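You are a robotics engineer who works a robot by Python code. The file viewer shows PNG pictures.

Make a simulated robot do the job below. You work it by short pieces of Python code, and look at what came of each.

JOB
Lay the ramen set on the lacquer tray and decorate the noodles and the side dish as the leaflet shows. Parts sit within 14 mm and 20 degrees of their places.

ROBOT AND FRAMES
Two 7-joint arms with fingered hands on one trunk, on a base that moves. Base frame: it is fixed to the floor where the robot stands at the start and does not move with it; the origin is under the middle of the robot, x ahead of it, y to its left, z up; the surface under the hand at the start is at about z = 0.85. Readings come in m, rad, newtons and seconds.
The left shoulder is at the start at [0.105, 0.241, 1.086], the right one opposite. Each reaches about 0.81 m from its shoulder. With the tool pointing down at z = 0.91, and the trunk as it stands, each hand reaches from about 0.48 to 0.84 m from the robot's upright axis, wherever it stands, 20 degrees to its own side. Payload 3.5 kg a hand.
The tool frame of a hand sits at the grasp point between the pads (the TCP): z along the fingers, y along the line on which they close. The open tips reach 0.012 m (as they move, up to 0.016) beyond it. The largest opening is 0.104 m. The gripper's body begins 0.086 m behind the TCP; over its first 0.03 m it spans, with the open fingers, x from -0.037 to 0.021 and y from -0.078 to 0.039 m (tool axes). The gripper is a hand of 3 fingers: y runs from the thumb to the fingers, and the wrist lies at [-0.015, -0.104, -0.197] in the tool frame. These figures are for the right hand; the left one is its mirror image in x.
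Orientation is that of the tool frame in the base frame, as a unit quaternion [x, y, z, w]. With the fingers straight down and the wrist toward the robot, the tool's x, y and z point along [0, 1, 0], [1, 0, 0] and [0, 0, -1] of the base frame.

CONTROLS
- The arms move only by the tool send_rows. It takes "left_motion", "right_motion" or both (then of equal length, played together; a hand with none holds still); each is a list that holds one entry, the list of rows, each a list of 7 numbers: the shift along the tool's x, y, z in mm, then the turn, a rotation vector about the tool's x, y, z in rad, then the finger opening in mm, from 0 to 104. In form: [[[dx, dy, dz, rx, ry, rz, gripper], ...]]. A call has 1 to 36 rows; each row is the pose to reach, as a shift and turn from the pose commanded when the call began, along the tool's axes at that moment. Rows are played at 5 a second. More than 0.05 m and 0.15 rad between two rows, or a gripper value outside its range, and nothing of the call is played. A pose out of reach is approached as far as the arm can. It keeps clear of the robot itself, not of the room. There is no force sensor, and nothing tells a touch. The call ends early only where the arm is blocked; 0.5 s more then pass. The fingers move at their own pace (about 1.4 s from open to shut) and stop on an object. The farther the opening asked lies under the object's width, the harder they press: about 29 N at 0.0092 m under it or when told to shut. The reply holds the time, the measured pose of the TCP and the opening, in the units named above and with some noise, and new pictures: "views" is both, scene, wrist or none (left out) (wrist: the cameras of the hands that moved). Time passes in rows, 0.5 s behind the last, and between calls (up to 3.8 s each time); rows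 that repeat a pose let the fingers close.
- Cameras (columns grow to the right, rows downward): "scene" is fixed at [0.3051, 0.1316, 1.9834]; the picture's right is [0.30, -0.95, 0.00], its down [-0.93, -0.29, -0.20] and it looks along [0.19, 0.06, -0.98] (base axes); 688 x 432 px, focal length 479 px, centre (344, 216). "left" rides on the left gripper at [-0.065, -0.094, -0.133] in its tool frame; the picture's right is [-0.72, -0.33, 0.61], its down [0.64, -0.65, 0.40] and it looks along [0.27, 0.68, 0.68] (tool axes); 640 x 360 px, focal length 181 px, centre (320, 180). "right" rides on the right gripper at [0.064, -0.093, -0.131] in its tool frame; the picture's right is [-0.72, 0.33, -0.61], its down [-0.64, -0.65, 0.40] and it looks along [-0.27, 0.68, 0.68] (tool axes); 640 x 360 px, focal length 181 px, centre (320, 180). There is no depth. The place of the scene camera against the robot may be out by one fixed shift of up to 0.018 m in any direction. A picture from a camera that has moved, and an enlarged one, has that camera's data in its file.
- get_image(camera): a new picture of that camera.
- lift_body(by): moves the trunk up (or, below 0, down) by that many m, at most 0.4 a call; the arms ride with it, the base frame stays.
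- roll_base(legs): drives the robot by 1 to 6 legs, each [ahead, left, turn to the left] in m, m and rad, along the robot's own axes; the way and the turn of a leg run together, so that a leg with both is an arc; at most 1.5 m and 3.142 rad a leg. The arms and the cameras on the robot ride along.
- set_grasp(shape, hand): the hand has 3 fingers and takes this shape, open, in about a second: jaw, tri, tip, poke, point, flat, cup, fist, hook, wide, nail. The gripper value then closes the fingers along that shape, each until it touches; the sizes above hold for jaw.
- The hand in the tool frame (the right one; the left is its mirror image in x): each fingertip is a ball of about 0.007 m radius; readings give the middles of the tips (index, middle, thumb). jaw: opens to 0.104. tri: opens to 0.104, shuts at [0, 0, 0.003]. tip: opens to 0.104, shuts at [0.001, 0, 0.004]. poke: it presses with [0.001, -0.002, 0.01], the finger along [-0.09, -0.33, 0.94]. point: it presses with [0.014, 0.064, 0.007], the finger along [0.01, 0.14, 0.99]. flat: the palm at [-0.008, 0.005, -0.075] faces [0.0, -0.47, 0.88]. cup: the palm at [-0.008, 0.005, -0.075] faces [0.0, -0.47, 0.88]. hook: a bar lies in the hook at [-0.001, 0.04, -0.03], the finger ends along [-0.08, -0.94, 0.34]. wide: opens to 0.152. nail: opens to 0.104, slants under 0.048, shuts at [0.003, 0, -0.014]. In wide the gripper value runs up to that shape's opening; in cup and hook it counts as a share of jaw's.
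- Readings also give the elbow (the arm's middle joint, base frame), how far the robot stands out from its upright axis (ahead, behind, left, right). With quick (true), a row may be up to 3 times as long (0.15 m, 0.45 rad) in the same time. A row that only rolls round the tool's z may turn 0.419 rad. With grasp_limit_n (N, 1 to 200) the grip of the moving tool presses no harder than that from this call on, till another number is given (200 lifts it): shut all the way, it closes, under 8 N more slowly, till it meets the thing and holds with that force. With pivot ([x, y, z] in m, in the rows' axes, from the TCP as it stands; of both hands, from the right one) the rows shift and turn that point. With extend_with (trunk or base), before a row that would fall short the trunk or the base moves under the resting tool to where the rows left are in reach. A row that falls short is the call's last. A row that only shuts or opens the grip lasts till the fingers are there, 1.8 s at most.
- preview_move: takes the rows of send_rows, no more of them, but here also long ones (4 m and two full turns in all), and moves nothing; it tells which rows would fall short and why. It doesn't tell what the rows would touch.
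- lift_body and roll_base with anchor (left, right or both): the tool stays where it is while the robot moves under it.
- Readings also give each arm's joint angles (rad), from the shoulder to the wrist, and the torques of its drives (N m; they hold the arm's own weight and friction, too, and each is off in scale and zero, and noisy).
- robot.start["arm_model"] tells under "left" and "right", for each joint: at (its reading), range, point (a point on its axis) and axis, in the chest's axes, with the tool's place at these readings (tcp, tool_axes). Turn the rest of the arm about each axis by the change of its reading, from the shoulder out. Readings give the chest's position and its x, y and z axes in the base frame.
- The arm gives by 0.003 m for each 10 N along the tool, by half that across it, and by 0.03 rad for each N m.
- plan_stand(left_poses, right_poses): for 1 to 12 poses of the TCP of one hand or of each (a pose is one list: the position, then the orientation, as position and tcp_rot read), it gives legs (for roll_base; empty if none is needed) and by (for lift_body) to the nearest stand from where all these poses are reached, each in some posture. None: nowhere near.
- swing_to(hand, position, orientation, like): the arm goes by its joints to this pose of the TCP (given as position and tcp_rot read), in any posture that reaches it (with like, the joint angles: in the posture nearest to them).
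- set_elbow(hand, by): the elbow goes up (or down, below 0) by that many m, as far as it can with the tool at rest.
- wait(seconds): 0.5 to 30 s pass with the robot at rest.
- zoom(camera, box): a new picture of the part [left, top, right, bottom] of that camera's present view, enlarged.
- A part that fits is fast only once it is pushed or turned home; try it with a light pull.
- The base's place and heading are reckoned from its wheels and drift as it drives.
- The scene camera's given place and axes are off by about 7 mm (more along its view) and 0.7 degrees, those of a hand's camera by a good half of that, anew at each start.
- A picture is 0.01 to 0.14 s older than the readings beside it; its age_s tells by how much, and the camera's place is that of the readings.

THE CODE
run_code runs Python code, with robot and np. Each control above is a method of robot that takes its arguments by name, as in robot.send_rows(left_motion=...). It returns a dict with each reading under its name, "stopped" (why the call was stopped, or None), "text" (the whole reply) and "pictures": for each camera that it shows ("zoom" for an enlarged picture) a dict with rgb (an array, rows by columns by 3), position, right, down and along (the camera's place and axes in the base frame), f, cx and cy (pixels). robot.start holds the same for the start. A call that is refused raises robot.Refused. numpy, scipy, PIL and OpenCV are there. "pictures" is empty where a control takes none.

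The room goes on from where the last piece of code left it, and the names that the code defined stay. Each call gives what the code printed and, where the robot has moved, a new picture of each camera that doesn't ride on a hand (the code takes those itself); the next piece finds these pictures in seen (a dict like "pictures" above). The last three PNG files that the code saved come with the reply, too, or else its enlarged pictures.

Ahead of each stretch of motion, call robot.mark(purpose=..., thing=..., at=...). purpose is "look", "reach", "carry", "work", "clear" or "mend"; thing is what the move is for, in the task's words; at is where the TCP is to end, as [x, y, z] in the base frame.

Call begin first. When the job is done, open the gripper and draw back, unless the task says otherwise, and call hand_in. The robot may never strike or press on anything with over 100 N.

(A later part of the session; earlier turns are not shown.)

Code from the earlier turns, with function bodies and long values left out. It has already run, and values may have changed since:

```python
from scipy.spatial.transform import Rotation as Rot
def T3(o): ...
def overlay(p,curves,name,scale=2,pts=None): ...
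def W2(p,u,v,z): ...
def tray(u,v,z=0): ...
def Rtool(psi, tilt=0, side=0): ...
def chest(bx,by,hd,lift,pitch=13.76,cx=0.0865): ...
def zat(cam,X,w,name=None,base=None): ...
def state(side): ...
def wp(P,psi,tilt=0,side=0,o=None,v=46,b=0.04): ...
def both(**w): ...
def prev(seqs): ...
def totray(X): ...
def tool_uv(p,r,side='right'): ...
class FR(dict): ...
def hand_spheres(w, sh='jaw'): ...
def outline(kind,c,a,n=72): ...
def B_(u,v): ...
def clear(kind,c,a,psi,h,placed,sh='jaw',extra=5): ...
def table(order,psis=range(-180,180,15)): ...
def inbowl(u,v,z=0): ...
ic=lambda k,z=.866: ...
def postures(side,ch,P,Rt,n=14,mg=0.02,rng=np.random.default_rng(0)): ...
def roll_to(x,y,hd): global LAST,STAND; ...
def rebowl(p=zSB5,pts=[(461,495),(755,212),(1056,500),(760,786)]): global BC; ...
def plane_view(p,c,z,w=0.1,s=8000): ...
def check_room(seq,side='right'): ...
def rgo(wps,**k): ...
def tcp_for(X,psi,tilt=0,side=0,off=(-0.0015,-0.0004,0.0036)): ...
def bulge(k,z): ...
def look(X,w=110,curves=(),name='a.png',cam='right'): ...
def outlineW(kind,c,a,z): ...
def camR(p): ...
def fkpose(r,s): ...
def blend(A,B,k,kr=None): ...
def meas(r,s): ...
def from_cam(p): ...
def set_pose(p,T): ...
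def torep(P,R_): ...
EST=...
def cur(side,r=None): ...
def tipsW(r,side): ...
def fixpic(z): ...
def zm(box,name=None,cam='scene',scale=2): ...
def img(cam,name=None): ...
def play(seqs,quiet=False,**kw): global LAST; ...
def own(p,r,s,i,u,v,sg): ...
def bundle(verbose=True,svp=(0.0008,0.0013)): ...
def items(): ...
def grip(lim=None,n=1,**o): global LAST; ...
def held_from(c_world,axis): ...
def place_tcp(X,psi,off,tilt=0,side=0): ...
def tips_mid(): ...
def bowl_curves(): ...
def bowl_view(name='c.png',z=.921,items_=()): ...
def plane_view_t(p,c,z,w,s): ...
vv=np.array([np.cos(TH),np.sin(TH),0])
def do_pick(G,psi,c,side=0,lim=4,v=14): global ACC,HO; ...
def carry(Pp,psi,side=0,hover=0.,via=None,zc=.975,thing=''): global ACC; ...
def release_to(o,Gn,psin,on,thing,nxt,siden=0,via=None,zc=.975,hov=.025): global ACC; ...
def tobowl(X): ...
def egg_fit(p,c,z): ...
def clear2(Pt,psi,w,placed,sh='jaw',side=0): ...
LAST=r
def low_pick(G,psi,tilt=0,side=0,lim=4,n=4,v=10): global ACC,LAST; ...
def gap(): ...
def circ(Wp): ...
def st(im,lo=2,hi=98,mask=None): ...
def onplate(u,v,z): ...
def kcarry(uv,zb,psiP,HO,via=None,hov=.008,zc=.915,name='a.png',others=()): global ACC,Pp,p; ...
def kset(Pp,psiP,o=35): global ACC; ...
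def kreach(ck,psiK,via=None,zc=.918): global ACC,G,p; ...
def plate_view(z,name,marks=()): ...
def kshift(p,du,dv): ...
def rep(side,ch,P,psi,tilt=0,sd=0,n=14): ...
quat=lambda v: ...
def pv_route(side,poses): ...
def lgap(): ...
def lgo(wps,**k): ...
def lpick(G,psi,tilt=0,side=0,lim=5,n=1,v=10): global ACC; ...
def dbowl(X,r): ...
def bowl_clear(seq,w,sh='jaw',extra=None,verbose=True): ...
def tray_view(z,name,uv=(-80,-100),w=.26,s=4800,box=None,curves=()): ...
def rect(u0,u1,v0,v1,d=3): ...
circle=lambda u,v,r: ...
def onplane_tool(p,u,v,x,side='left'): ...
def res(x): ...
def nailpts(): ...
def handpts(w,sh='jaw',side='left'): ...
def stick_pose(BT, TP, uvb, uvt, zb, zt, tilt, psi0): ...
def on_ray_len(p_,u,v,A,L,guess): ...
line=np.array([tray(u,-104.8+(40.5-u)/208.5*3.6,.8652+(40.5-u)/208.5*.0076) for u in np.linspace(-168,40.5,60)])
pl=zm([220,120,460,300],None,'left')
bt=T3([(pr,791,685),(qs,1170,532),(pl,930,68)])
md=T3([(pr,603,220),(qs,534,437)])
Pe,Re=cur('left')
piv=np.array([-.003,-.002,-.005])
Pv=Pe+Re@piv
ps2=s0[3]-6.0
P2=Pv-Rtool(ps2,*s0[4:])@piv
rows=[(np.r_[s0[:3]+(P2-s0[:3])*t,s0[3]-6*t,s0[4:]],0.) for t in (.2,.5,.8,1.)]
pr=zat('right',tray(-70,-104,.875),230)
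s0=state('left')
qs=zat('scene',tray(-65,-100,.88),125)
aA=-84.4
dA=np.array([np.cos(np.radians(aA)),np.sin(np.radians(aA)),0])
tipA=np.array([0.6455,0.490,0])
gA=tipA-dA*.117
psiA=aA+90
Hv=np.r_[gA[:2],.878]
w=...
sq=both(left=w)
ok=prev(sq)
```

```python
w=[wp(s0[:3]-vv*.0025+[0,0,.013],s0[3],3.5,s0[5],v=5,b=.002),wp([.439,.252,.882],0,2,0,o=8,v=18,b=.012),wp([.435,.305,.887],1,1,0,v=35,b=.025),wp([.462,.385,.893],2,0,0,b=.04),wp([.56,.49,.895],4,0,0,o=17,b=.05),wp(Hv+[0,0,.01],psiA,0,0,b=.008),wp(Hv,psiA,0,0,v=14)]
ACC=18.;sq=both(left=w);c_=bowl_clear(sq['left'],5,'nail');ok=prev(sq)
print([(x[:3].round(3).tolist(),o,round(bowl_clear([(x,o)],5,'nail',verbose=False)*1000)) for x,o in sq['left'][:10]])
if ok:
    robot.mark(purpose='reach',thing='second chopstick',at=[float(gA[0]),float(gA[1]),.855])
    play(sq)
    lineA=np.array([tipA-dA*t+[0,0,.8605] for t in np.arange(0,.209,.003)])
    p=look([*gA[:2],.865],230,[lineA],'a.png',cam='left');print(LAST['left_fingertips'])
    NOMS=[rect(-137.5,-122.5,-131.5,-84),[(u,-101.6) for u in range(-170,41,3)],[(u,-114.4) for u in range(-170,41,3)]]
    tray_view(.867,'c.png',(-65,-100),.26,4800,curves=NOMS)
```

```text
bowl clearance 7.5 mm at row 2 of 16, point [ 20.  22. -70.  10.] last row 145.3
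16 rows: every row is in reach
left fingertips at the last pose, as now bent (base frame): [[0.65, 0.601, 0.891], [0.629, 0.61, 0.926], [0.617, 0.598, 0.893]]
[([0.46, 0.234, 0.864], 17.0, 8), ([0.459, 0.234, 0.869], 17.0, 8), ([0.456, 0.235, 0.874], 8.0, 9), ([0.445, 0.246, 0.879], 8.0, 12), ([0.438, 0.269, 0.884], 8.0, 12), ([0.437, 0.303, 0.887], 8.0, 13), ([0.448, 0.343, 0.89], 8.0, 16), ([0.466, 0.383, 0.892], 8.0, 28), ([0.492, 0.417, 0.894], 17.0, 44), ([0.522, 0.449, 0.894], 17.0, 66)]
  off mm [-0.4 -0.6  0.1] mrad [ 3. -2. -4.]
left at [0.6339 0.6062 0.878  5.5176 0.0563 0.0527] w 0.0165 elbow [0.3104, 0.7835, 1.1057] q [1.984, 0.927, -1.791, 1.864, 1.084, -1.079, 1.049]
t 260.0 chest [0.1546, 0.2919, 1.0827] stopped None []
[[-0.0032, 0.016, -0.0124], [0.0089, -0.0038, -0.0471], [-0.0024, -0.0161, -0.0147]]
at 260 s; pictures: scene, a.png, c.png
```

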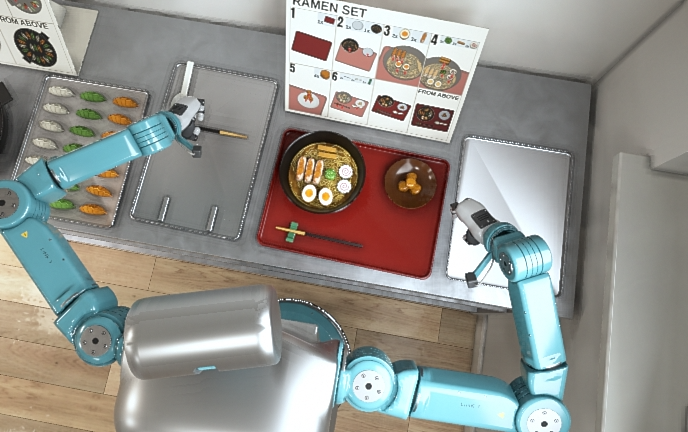

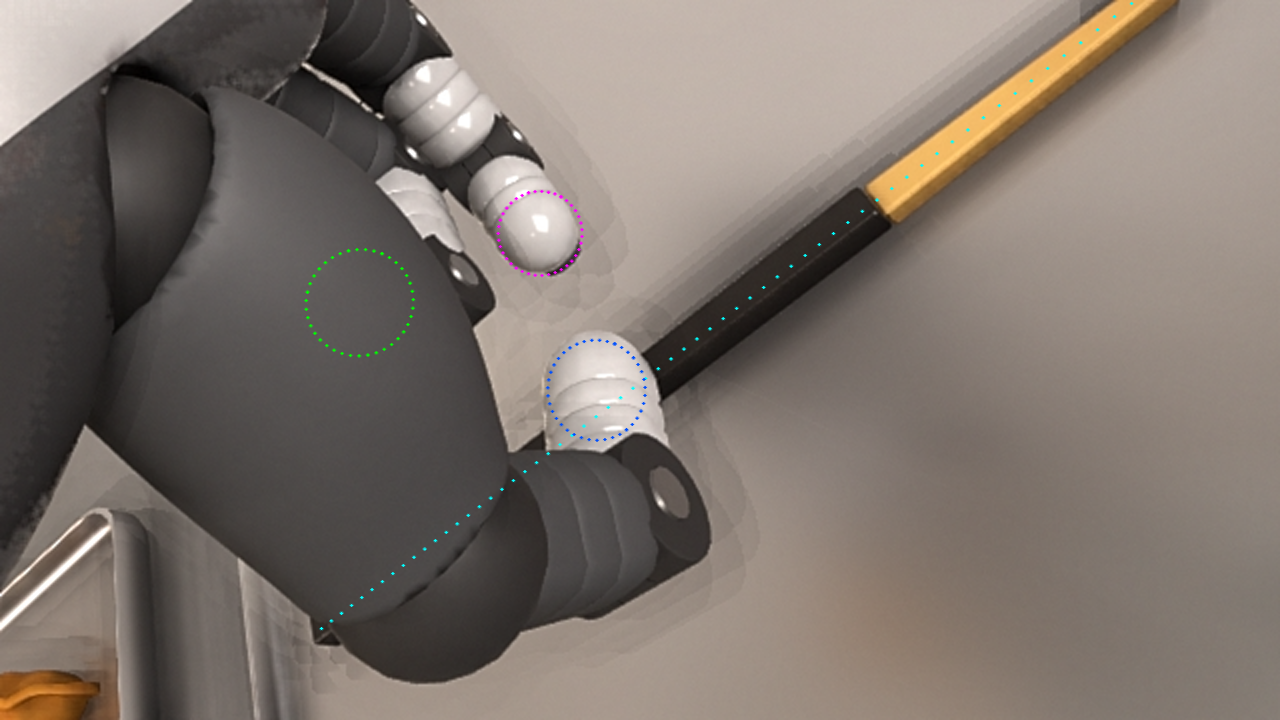

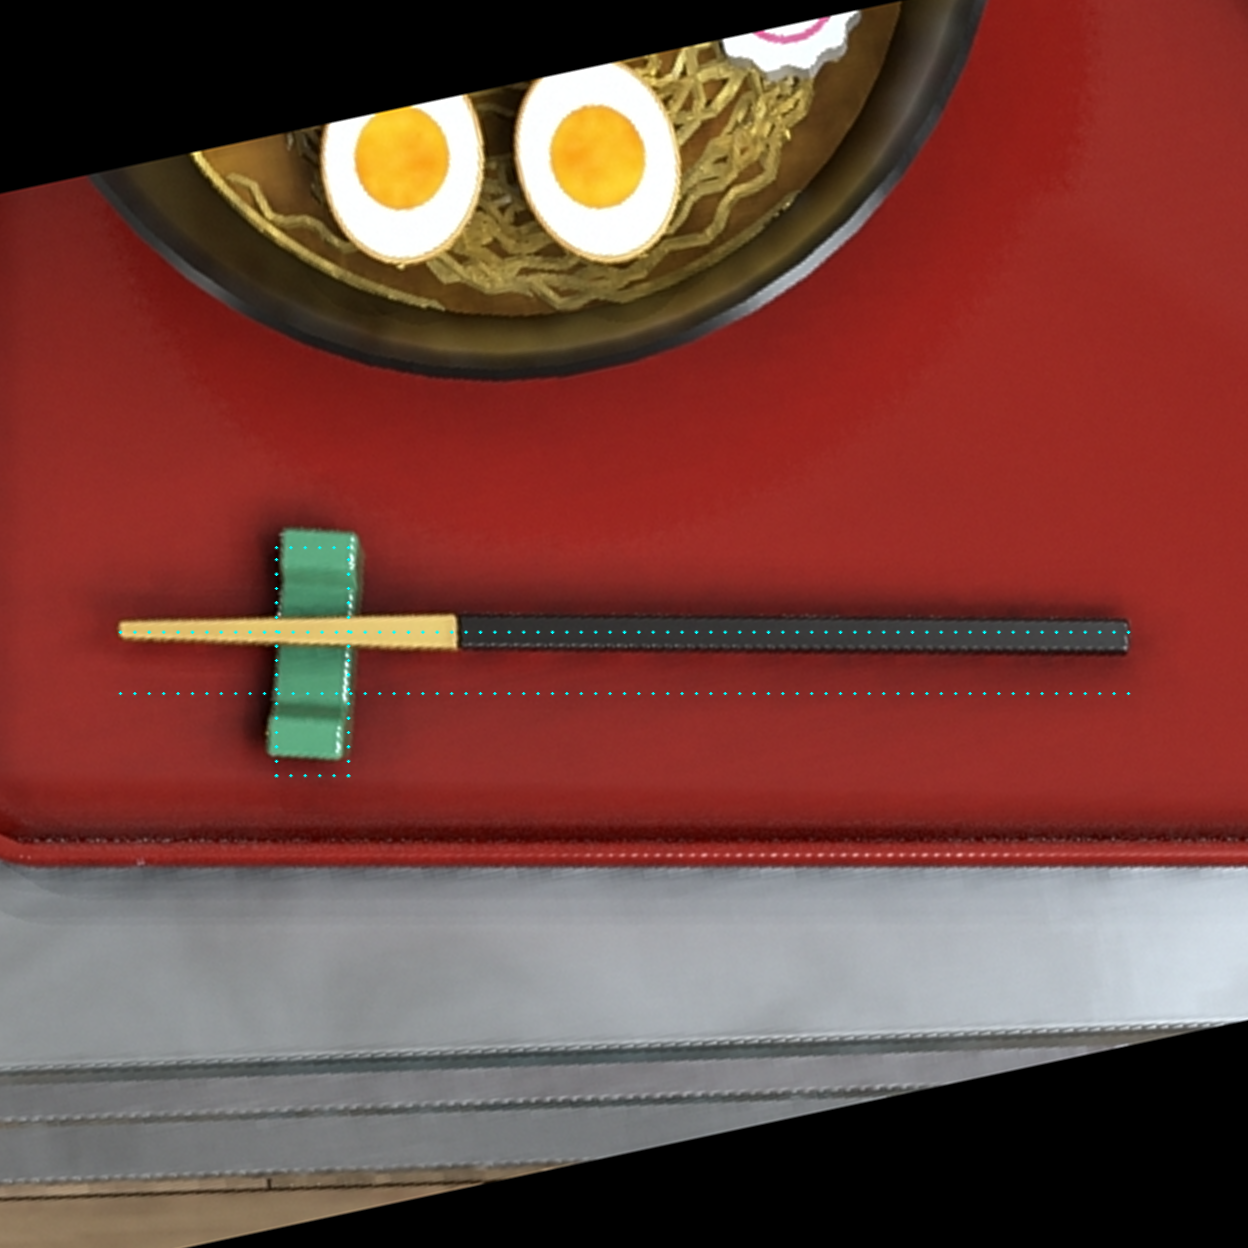

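```python
BT=np.array([0.087,-.002,-.007]);TP=np.array([-.1215,-.002,-.006])
ch=chest(0.068,0.282,7.6,0)
for tl in (-8,-12,-16,-20):
    x=stick_pose(BT,TP,(40,-118),(-168.5,-112),.866,.8735,tl,-175);print(x.round(4),totray(x[:3]));bowl_clear([(x,0)],5,'nail');print('  ',rep('left',ch,x[:3],*x[3:]))
xA=stick_pose(BT,TP,(40,-118),(-168.5,-112),.866,.8735,-16,-175)
stick=np.array([[*(BT+(TP-BT)*t+[0,0,.003]),.004] for t in np.linspace(0,1,15)])
def pathA(xA,hov=.012):
    Hv=xA[:3]-vv*.002+[0,0,hov]
    return [wp([.60,.585,.905],-15,0,0,b=.03),wp([.50,.49,.91],-100,-5,0,b=.05),wp([.445,.385,.90],-155,-13,0,b=.04),wp([.437,.30,.888],xA[3]+2,xA[4],xA[5],v=35,b=.025),wp(Hv,*xA[3:],v=18)]
sq=both(left=pathA(xA));bowl_clear(sq['left'],5,'nail',stick);print(prev(sq))
print([(x[:4].round(3).tolist(),round(bowl_clear([(x,o)],5,'nail',stick,verbose=False)*1000)) for x,o in sq['left']])
```

```text
[   0.4432    0.2238    0.8623 -177.1511   -8.       -2.3543] [ -47.3244 -116.5513]
bowl clearance 7.6 mm at row 1 of 1, point [-12. -50. -75.  10.] last row 7.6
   (np.float64(0.16), array([ 1.81, -0.25, -1.61,  1.26,  2.07, -1.64, -1.69]), array([0.44, 0.47, 1.08]))
[   0.4436    0.2238    0.8623 -177.2994  -12.       -2.3801] [ -47.3127 -116.0744]
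bowl clearance 13.1 mm at row 1 of 1, point [-12. -50. -75.  10.] last row 13.1
   (np.float64(0.17), array([ 1.76, -0.23, -1.55,  1.33,  1.95, -1.66, -1.62]), array([0.44, 0.48, 1.07]))
[   0.4441    0.2238    0.8623 -177.4523  -16.       -2.4171] [ -47.2998 -115.5946]
bowl clearance 18.7 mm at row 1 of 1, point [ -3. -46. -70.  14.] last row 18.7
   (np.float64(0.18), array([ 1.79, -0.23, -1.57,  1.39,  1.92, -1.62, -1.58]), array([0.44, 0.48, 1.08]))
[   0.4446    0.2239    0.8623 -177.6114  -20.       -2.4663] [ -47.2856 -115.1144]
bowl clearance 23.7 mm at row 1 of 1, point [ -3. -46. -70.  14.] last row 23.7
   (np.float64(0.18), array([ 1.77, -0.22, -1.54,  1.45,  1.83, -1.63, -1.53]), array([0.44, 0.48, 1.08]))
bowl clearance 16.0 mm at row 20 of 29, point [87. -2. -4.  4.] last row 22.6
29 rows: left hand would fall short: row 25, 26, 27, 28, 29 (row 25: joint 2, 7 at its end (1 is at the shoulder); short by 0.009 m and 1.902 rad; another posture of the arm reaches the last pose; with extend_with the robot looks for a place from which the rows are in reach)
left fingertips at the last pose, as now bent (base frame): [[0.422, 0.222, 0.883], [0.433, 0.209, 0.92], [0.452, 0.222, 0.893]]
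False
[([0.631, 0.605, 0.88, 4.013], 127), ([0.624, 0.6, 0.886, -0.45], 118), ([0.612, 0.592, 0.895, -7.727], 107), ([0.601, 0.584, 0.901, -15.677], 101), ([0.59, 0.575, 0.905, -23.622], 102), ([0.581, 0.566, 0.906, -31.563], 109), ([0.571, 0.558, 0.906, -39.502], 119), ([0.562, 0.549, 0.907, -47.441], 131), ([0.552, 0.54, 0.907, -55.38], 122), ([0.543, 0.531, 0.908, -63.319], 113), ([0.534, 0.522, 0.908, -71.258], 106), ([0.525, 0.513, 0.909, -79.195], 100), ([0.515, 0.503, 0.909, -87.126], 96), ([0.507, 0.492, 0.909, -95.049], 93), ([0.498, 0.48, 0.908, -102.964], 89), ([0.489, 0.468, 0.908, -110.867], 71), ([0.481, 0.454, 0.907, -118.756], 51), ([0.473, 0.439, 0.905, -126.629], 34), ([0.466, 0.424, 0.904, -134.499], 21), ([0.458, 0.409, 0.902, -142.374], 16), ([0.451, 0.39, 0.9, -150.275], 18), ([0.445, 0.368, 0.897, -158.217], 27), ([0.441, 0.338, 0.893, -166.233], 36), ([0.438, 0.309, 0.889, -172.76], 24), ([0.438, 0.285, 0.885, -175.664], 18), ([0.439, 0.267, 0.882, -176.326], 16), ([0.44, 0.249, 0.879, -176.778], 17), ([0.442, 0.232, 0.876, -177.231], 20), ([0.442, 0.224, 0.874, -177.452], 23)]
at 260 s; pictures: scene
```

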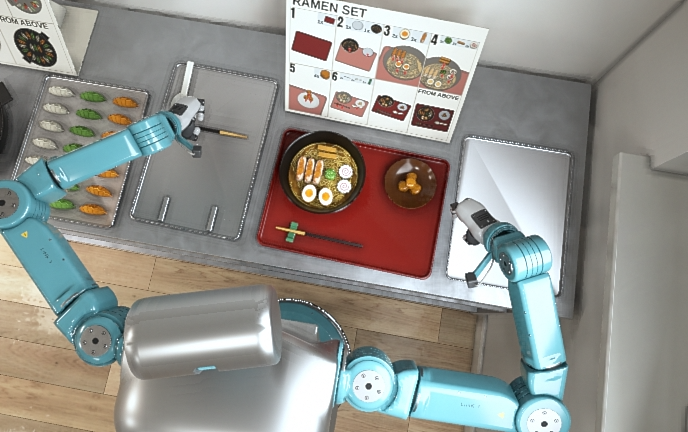

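```python
def torows(seq,P0,R0_):
    out=[];last=np.zeros(3)
    for x,o in seq:
        rv=Rot.from_matrix(R0_.T@Rtool(*x[3:])).as_rotvec();n=np.linalg.norm(rv)
        if n>1e-6:
            alt=rv*(1-2*np.pi/n)
            if np.linalg.norm(alt-last)<np.linalg.norm(rv-last): rv=alt
        last=rv;out.append([*map(float,1000*R0_.T@(x[:3]-P0)),*map(float,rv),float(o)])
    return out
def pathA(xA,hov=.012):
    Hv=xA[:3]-vv*.002+[0,0,hov]
    return [wp([.60,.585,.905],-15,0,0,b=.03),wp([.50,.50,.91],-108,-6,0,b=.05),wp([.445,.395,.90],-160,-14,-1,b=.04),wp([.437,.30,.888],xA[3]+2,xA[4],xA[5],v=35,b=.025),wp(Hv,*xA[3:],v=18)]
sq=both(left=pathA(xA));bowl_clear(sq['left'],5,'nail',stick);print(prev(sq))
R_=np.array(torows(sq['left'],*cur('left')));print(np.linalg.norm(np.diff(R_[:,3:6],axis=0),axis=1).round(3))
```

```text
bowl clearance 16.2 mm at row 26 of 29, point [ -3. -42. -50.  11.] last row 22.6
29 rows: every row is in reach
left fingertips at the last pose, as now bent (base frame): [[0.422, 0.222, 0.883], [0.433, 0.209, 0.92], [0.452, 0.222, 0.893]]
True
[0.081 0.131 0.141 0.141 0.141 0.141 0.141 0.141 0.141 0.141 0.141 0.141 0.142 0.142 0.142 0.142 0.142 0.142 0.143 0.143 0.143 0.114 0.092 0.041 0.011 0.008
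 0.008 0.004]
at 260 s; pictures: scene
```

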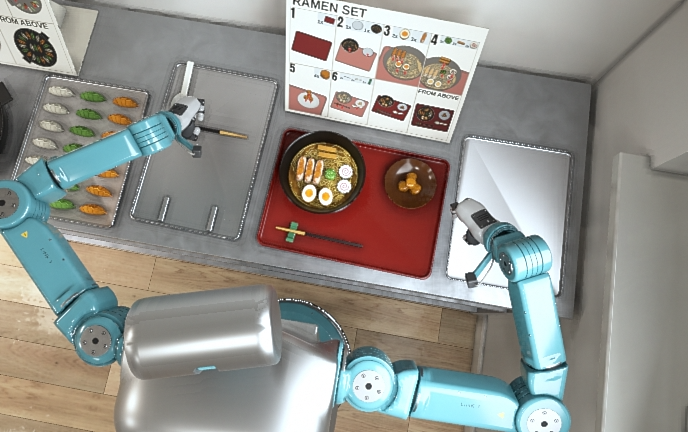

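```python
f1,f2=W2(p,862,187,.8608),W2(p,643,352,.8608);n1_,n2_=W2(p,892,224,.8545),W2(p,662,400,.8545);print(f1,f2,n1_,n2_)
yA=np.array([np.cos(np.radians(psiA)),np.sin(np.radians(psiA)),0]);off=np.mean([(q_-tipA)@yA for q_ in (f1,f2,n1_,n2_)]);print('offset',off)
G=np.r_[(tipA-dA*(.2085-.087)+yA*(off*.6+.0008))[:2],.849];print(G)
robot.mark(purpose='reach',thing='second chopstick',at=[float(a) for a in G]);ACC=16.
play(both(left=[wp(G+[0,0,.014],psiA,0,0,v=10,b=.002),wp(G,psiA,0,0,v=6)]));print(LAST['left_position'],LAST['left_joint torques'])
EST['left']=torep(G,Rtool(psiA))
grip(left=0,lim=5,n=1);print(lgap())
robot.mark(purpose='carry',thing='second chopstick',at=[float(a) for a in xA[:3]]);ACC=14.
lgo([wp(G+[0,0,.032],psiA,0,0,v=8)])
print(LAST['left_width'],lgap(),LAST['left_fingertips'])
pl=zm([200,100,480,310],'a.png','left');s1=zat('scene',[.635,.595,.88],140,'c.png')
```

```text
[0.6422 0.5596 0.8608] [0.6384 0.608  0.8608] [0.637  0.5594 0.8545] [0.6318 0.6106 0.8545]
offset 0.001105854165897986
[0.6351 0.6111 0.849 ]
  off mm [ 0.8 -1.   0.1] mrad [ 3. -3. -4.]
left at [0.6354 0.6107 0.849  5.5164 0.0742 0.057 ] w 0.0165 elbow [0.3121, 0.7795, 1.0961] q [1.923, 0.923, -1.822, 1.84, 1.016, -1.016, 1.075]
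t 261.3 chest [0.1538, 0.2914, 1.0856] stopped None []
[0.6347, 0.6062, 0.8488] [11.97, -0.88, 6.08, -0.22, -0.43, 0.38, 0.05]
left w 0.0032 tips [[-0.0039, 0.0072, -0.013], [0.0088, -0.0041, -0.0541], [-0.0014, -0.0122, -0.0163]] off [ 1.8 -1.3  1.4] t 263.0
(np.float64(5.4), np.float64(-5.9))
5 rows: every row is in reach
left fingertips at the last pose, as now bent (base frame): [[0.642, 0.604, 0.894], [0.63, 0.616, 0.935], [0.623, 0.604, 0.897]]
  off mm [ 1.4 -0.5  0.4] mrad [ 3. -3. -3.]
left at [0.6357 0.6109 0.8812 5.5338 0.0786 0.0621] w 0.0021 elbow [0.3111, 0.7854, 1.1061] q [1.974, 0.93, -1.782, 1.843, 1.089, -1.073, 1.026]
t 264.4 chest [0.1538, 0.2913, 1.0856] stopped None []
0.0021 (np.float64(3.5), np.float64(-6.0)) [[-0.0046, 0.0062, -0.0129], [0.0093, -0.0033, -0.0573], [-0.0018, -0.0113, -0.0158]]
at 264 s; pictures: scene, a.png, c.png
```

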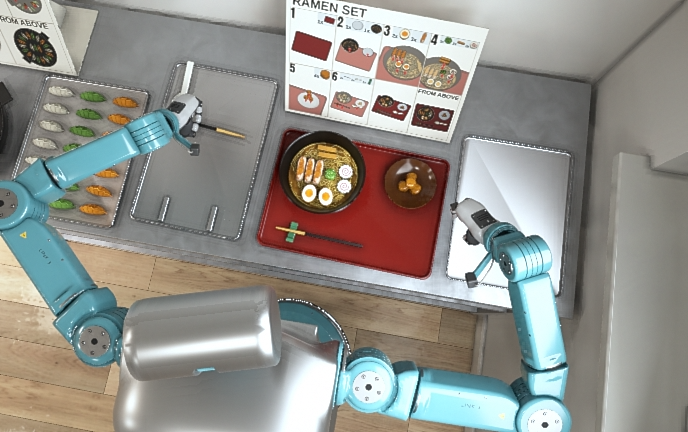

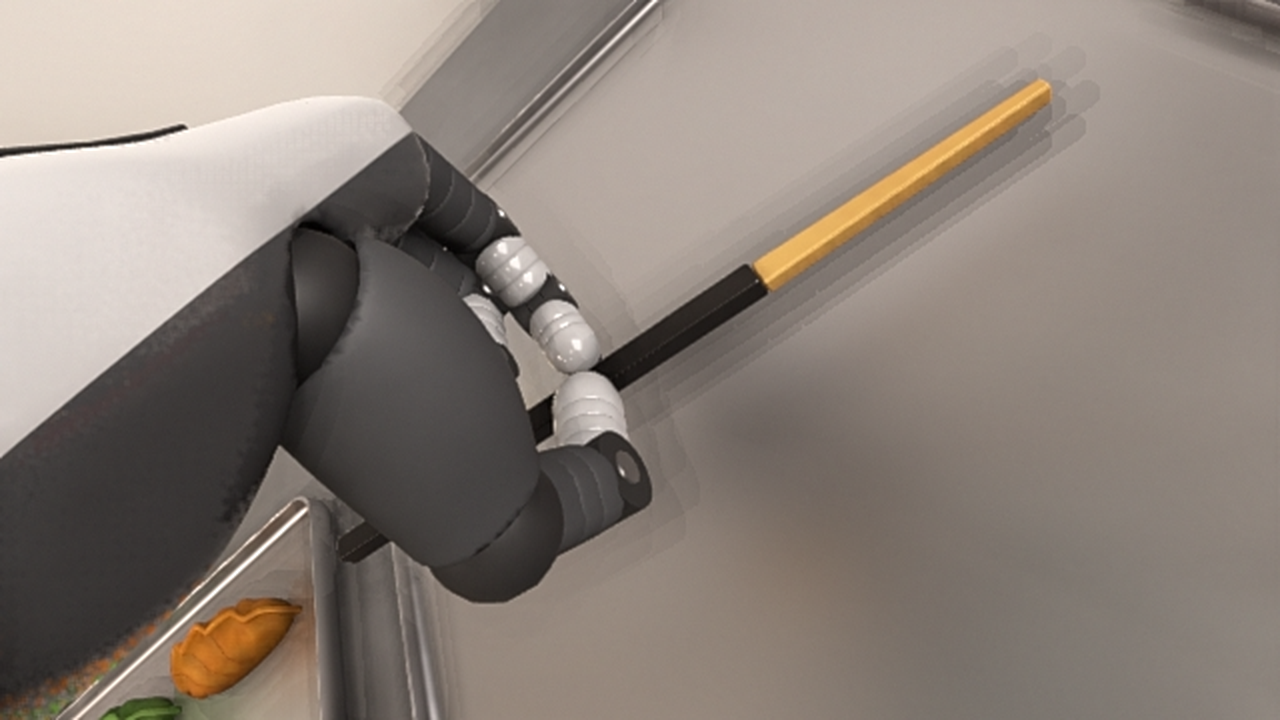

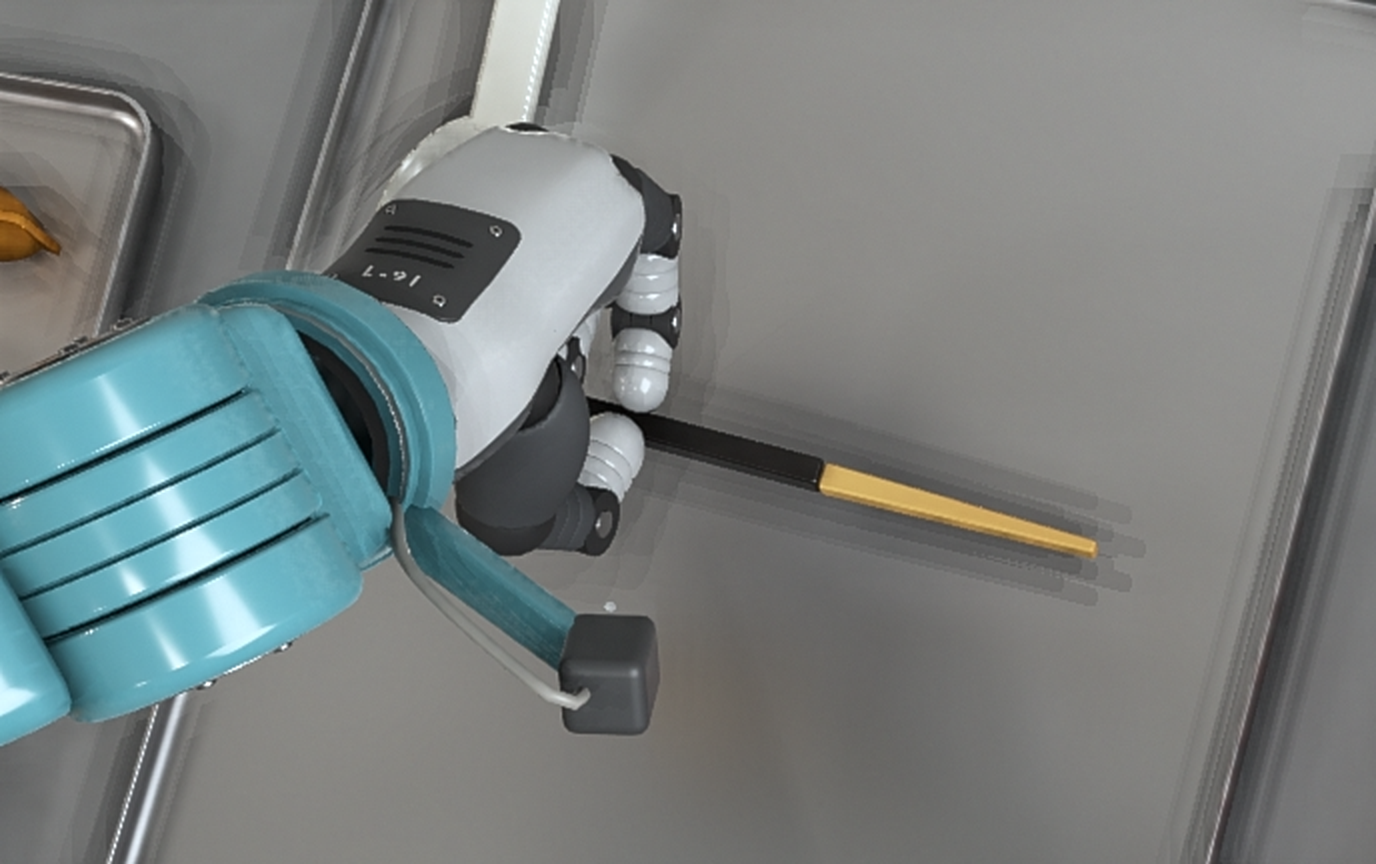

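```python
tp=T3([(pl,1044,85),(s1,1096,546)]);md=T3([(pl,757,272),(s1,824,470)]);print(tp,md)
dd=(md[0]-tp[0])/np.linalg.norm(md[0]-tp[0]);bt=on_ray_len(pl,339,548,tp[0],.2085,tp[0]+dd*.2085);print(bt,tp[0]+dd*.2085,np.linalg.norm(md[0]-tp[0]))
Pe,Re=cur('left');BT=Re.T@(bt*.6+(tp[0]+dd*.2085)*.4-Pe);TP=Re.T@(tp[0]-Pe);d=BT-TP;print('tool',BT.round(4),TP.round(4),np.linalg.norm(d),'yaw',np.degrees(np.arctan2(d[1],d[0])),'pitch',np.degrees(np.arctan2(-d[2],d[0])))
p=look(cur('left')[0]+[0,0,.008],110,[],'a.png',cam='left')
```

```text
(array([0.6384, 0.4898, 0.8801]), [0.0006809793534768514, 0.0006809793534767748]) (array([0.635 , 0.5584, 0.8875]), [0.0003335632548238962, 0.00033356325482372635])
[0.6289 0.6972 0.8988] [0.6282 0.6968 0.9024] 0.06914969393173173
tool [ 0.0865  0.0014 -0.019 ] [-0.1207 -0.0089  0.001 ] 0.2084921684666452 yaw 2.8230699124056944 pitch 5.511895103327669
at 264 s; pictures: a.png
```

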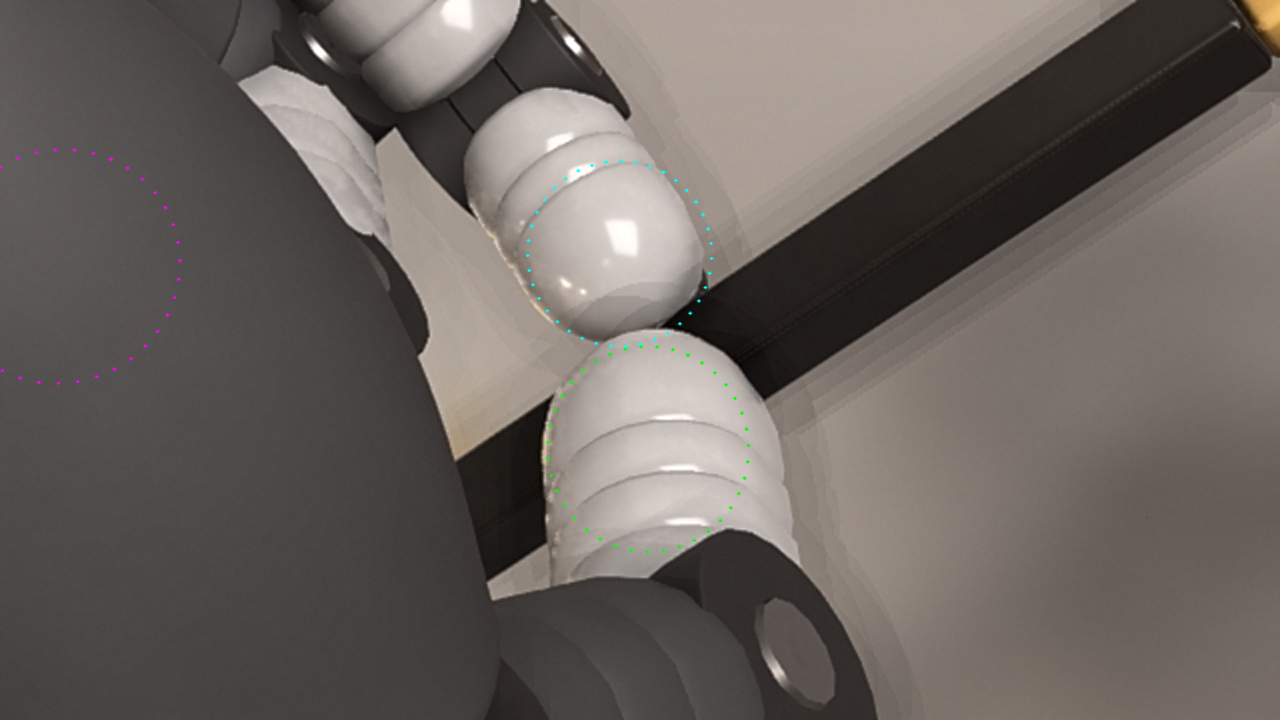

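```python
xA=stick_pose(BT,TP,(40,-118),(-168.5,-112),.866,.8735,-16,-175);print(xA.round(4),totray(xA[:3]));bowl_clear([(xA,0)],5,'nail');print(rep('left',ch,xA[:3],*xA[3:]))
stick=np.array([[*(BT+(TP-BT)*t+[0,0,.003]),.004] for t in np.linspace(0,1,15)])
xH=xA.copy();xH[5]=xA[5]*.6
def pathA(xA,hov=.02):
    Hv=xA[:3]-vv*.002+[0,0,hov]
    return [wp([.60,.588,.91],-15,0,0,b=.03),wp([.50,.50,.915],-108,-6,-1,b=.05),wp([.445,.395,.91],-160,-14,-3,b=.04),wp([.436,.30,.897],xA[3]+2,xA[4],xA[5],v=35,b=.025),wp(Hv,*xA[3:],v=18)]
ACC=14.;sq=both(left=pathA(xH));c_=bowl_clear(sq['left'],5,'nail',stick);ok=prev(sq)
print('lowest stick end',min((x[:3]+Rtool(*x[3:])@e)[2] for x,o in sq['left'] for e in (BT,TP)))
```

```text
[   0.4442    0.2249    0.8582 -174.5276  -16.       -6.85  ] [ -48.3443 -115.3935]
bowl clearance 19.1 mm at row 1 of 1, point [-12. -50. -75.  10.] last row 19.1
(np.float64(0.13), array([ 1.79, -0.27, -1.59,  1.33,  1.93, -1.65, -1.52]), array([0.44, 0.46, 1.08]))
bowl clearance 17.1 mm at row 28 of 30, point [ -3. -42. -50.  11.] last row 21.5
30 rows: every row is in reach
left fingertips at the last pose, as now bent (base frame): [[0.431, 0.224, 0.89], [0.43, 0.207, 0.934], [0.447, 0.223, 0.897]]
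lowest stick end 0.881700870121312
at 264 s; pictures: scene
```

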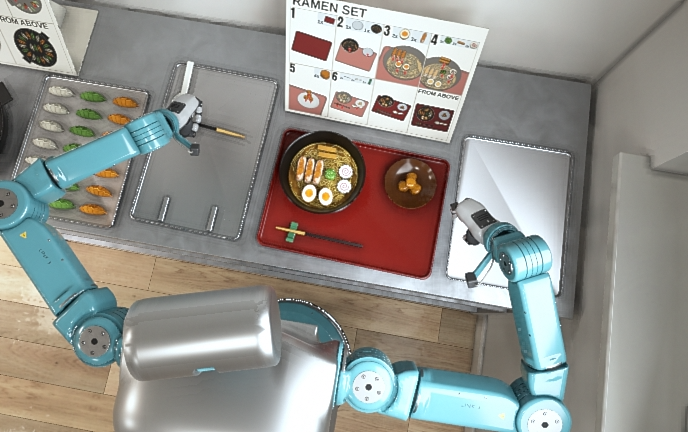

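```python
robot.mark(purpose='carry',thing='second chopstick',at=[float(a) for a in xA[:3]])
play(sq);print(lgap())
Pe,Re=cur('left');line=np.array([Pe+Re@(BT+(TP-BT)*t) for t in np.linspace(0,1,60)])
pr=zat('right',tray(-70,-110,.88),230);overlay(pr,[line],'b.png')
pl=zm([200,100,480,310],None,'left');overlay(pl,[line],'a.png')
qs=zat('scene',tray(-65,-110,.88),125);overlay(qs,[line],'c.png')
```

```text
off mm [0.8 0.1 0.8] mrad [-6.  5.  1.]
left at [   0.4426    0.2248    0.8785 -174.462   -15.875    -3.976 ] w 0.0015 elbow [0.4355, 0.4723, 1.1043] q [1.899, -0.246, -1.613, 1.365, 2.037, -1.585, -1.552]
t 270.9 chest [0.153, 0.2925, 1.0872] stopped None []
(np.float64(3.1), np.float64(-6.4))
at 271 s; pictures: scene, b.png, a.png, c.png
```

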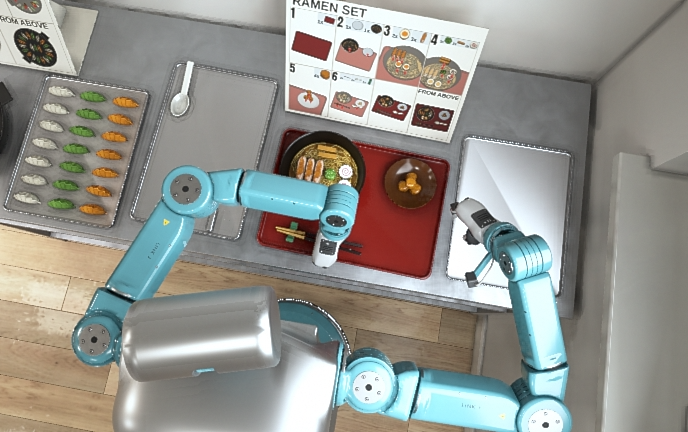

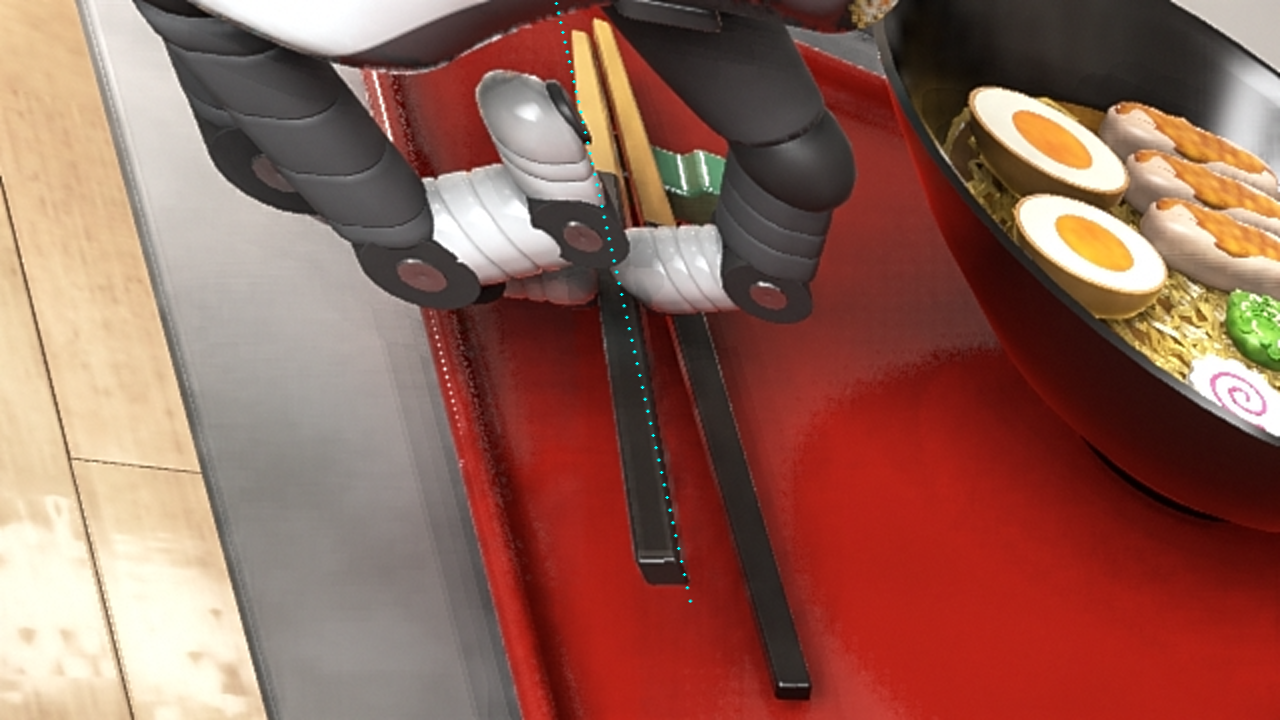

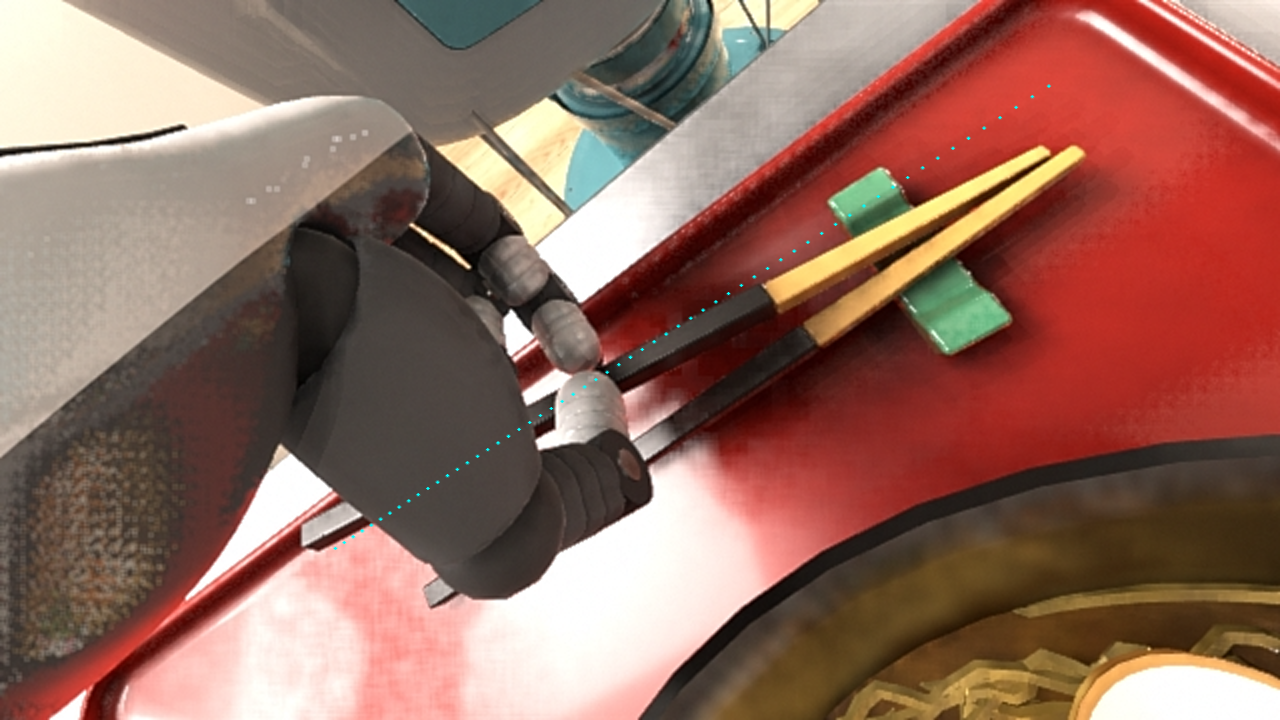

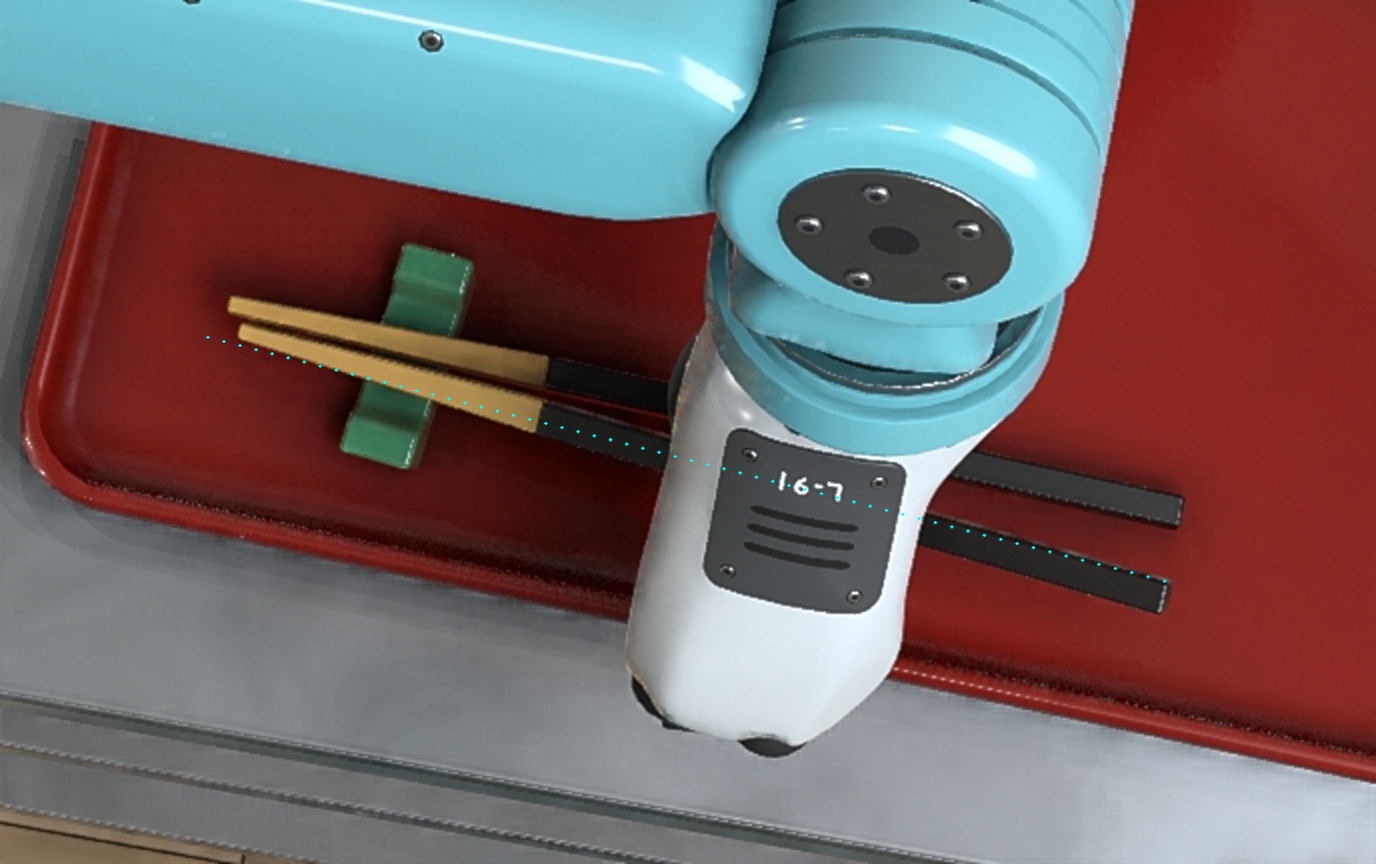

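```python
def show3(n,o):
    X_,e=T3(o);print(n,totray(X_).round(1),X_[2].round(4),(np.array(e)*1000).round(1));return X_
tp=show3('tip',[(pr,580,33),(pl,1043,150),(qs,240,331)]);md=show3('mid',[(pr,605,175),(pl,764,288),(qs,540,417)]);bt=show3('butt',[(pr,657,558),(pl,303,533),(qs,1165,595)])
show3('B tip',[(pr,598,20),(pl,1078,149),(qs,230,302)]);show3('B mid',[(pl,810,330),(qs,547,371)]);show3('B butt',[(pr,793,684),(qs,1181,511)])
show3('rest',[(pl,1010,320),(qs,404,245)])
Pe,Re=cur('left');BT=Re.T@(bt-Pe);TP=Re.T@(tp-Pe);d=BT-TP;print('tool',BT.round(4),TP.round(4),np.linalg.norm(d),'yaw',np.degrees(np.arctan2(d[1],d[0])),'pitch',np.degrees(np.arctan2(-d[2],d[0])))
```

```text
tip [-166.  -106.6] 0.8711 [0.3 0.7 0.5]
mid [ -97.8 -113.1] 0.8824 [0.6 0.9 0.7]
butt [  39.  -125.5] 0.9015 [0.6 0.8 1.1]
B tip [-169.  -101.9] 0.8745 [0.9 0.8 0.4]
B mid [-100.3 -101.7] 0.8695 [0.9 0.9]
B butt [  39.9 -101.9] 0.8641 [0.1 0.1]
rest [-136.9  -80.1] 0.8645 [0.4 0.4]
tool [ 0.0851  0.0029 -0.0307] [-0.1166 -0.0097  0.0186] 0.20803582801768222 yaw 3.5524126457344822 pitch 13.723122528391007
at 271 s; pictures: none, as the robot has not moved
```

```python
t_=(-.003-TP[0])/(BT[0]-TP[0]);gp=TP+(BT-TP)*t_;s0=state('left');g0=Pe+Re@gp;print(gp,totray(g0),g0[2])
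def at_g(u,v,z,ps,sd): return np.r_[tray(u,v,z)-Rtool(ps,s0[4],sd)@gp,ps,s0[4],sd]
u0=totray(g0)[0]
x1=at_g(u0,-118.6,g0[2]-.006,s0[3]+1.5,s0[5]-.5);x2=at_g(u0-.5,-115.8,.8692,s0[3]+3.2,s0[5]-2.0)
ACC=12.;w=[wp(x1[:3],*x1[3:],v=4,b=.001),wp(x2[:3],*x2[3:],v=4)]
sq=both(left=w);bowl_clear(sq['left'],5,'nail')
robot.mark(purpose='carry',thing='second chopstick',at=[float(a) for a in x2[:3]])
if prev(sq):
    play(sq);print(lgap(),LAST['left_joint torques'])
    line=np.array([tray(u,-114.4,.8641+(40-u)/208.5*.008) for u in np.linspace(-168,40,60)])
    pr=zat('right',tray(-70,-110,.88),230);overlay(pr,[line],'b.png')
    pl=zm([200,100,480,310],None,'left');overlay(pl,[line],'a.png')
    qs=zat('scene',tray(-65,-110,.88),125);overlay(qs,[line],'c.png')
```

```text
[-0.003  -0.0026 -0.0092] [ -50.5503 -117.2701] 0.8882311052621212
bowl clearance 18.2 mm at row 6 of 6, point [ -3. -46. -70.  14.] last row 18.2
6 rows: every row is in reach
left fingertips at the last pose, as now bent (base frame): [[0.433, 0.224, 0.871], [0.433, 0.206, 0.914], [0.449, 0.225, 0.878]]
  off mm [-1.  -0.2  3.5] mrad [-5.  6. -3.]
left at [   0.4436    0.2255    0.8608 -171.3023  -15.6546   -5.8861] w 0.0019 elbow [0.4354, 0.4686, 1.088] q [1.838, -0.257, -1.602, 1.34, 1.981, -1.609, -1.487]
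t 272.5 chest [0.1531, 0.2922, 1.0858] stopped None []
(np.float64(2.5), np.float64(-6.4)) [10.08, 0.74, 3.61, -0.73, -0.44, 0.13, -0.1]
at 273 s; pictures: scene, b.png, a.png, c.png
```

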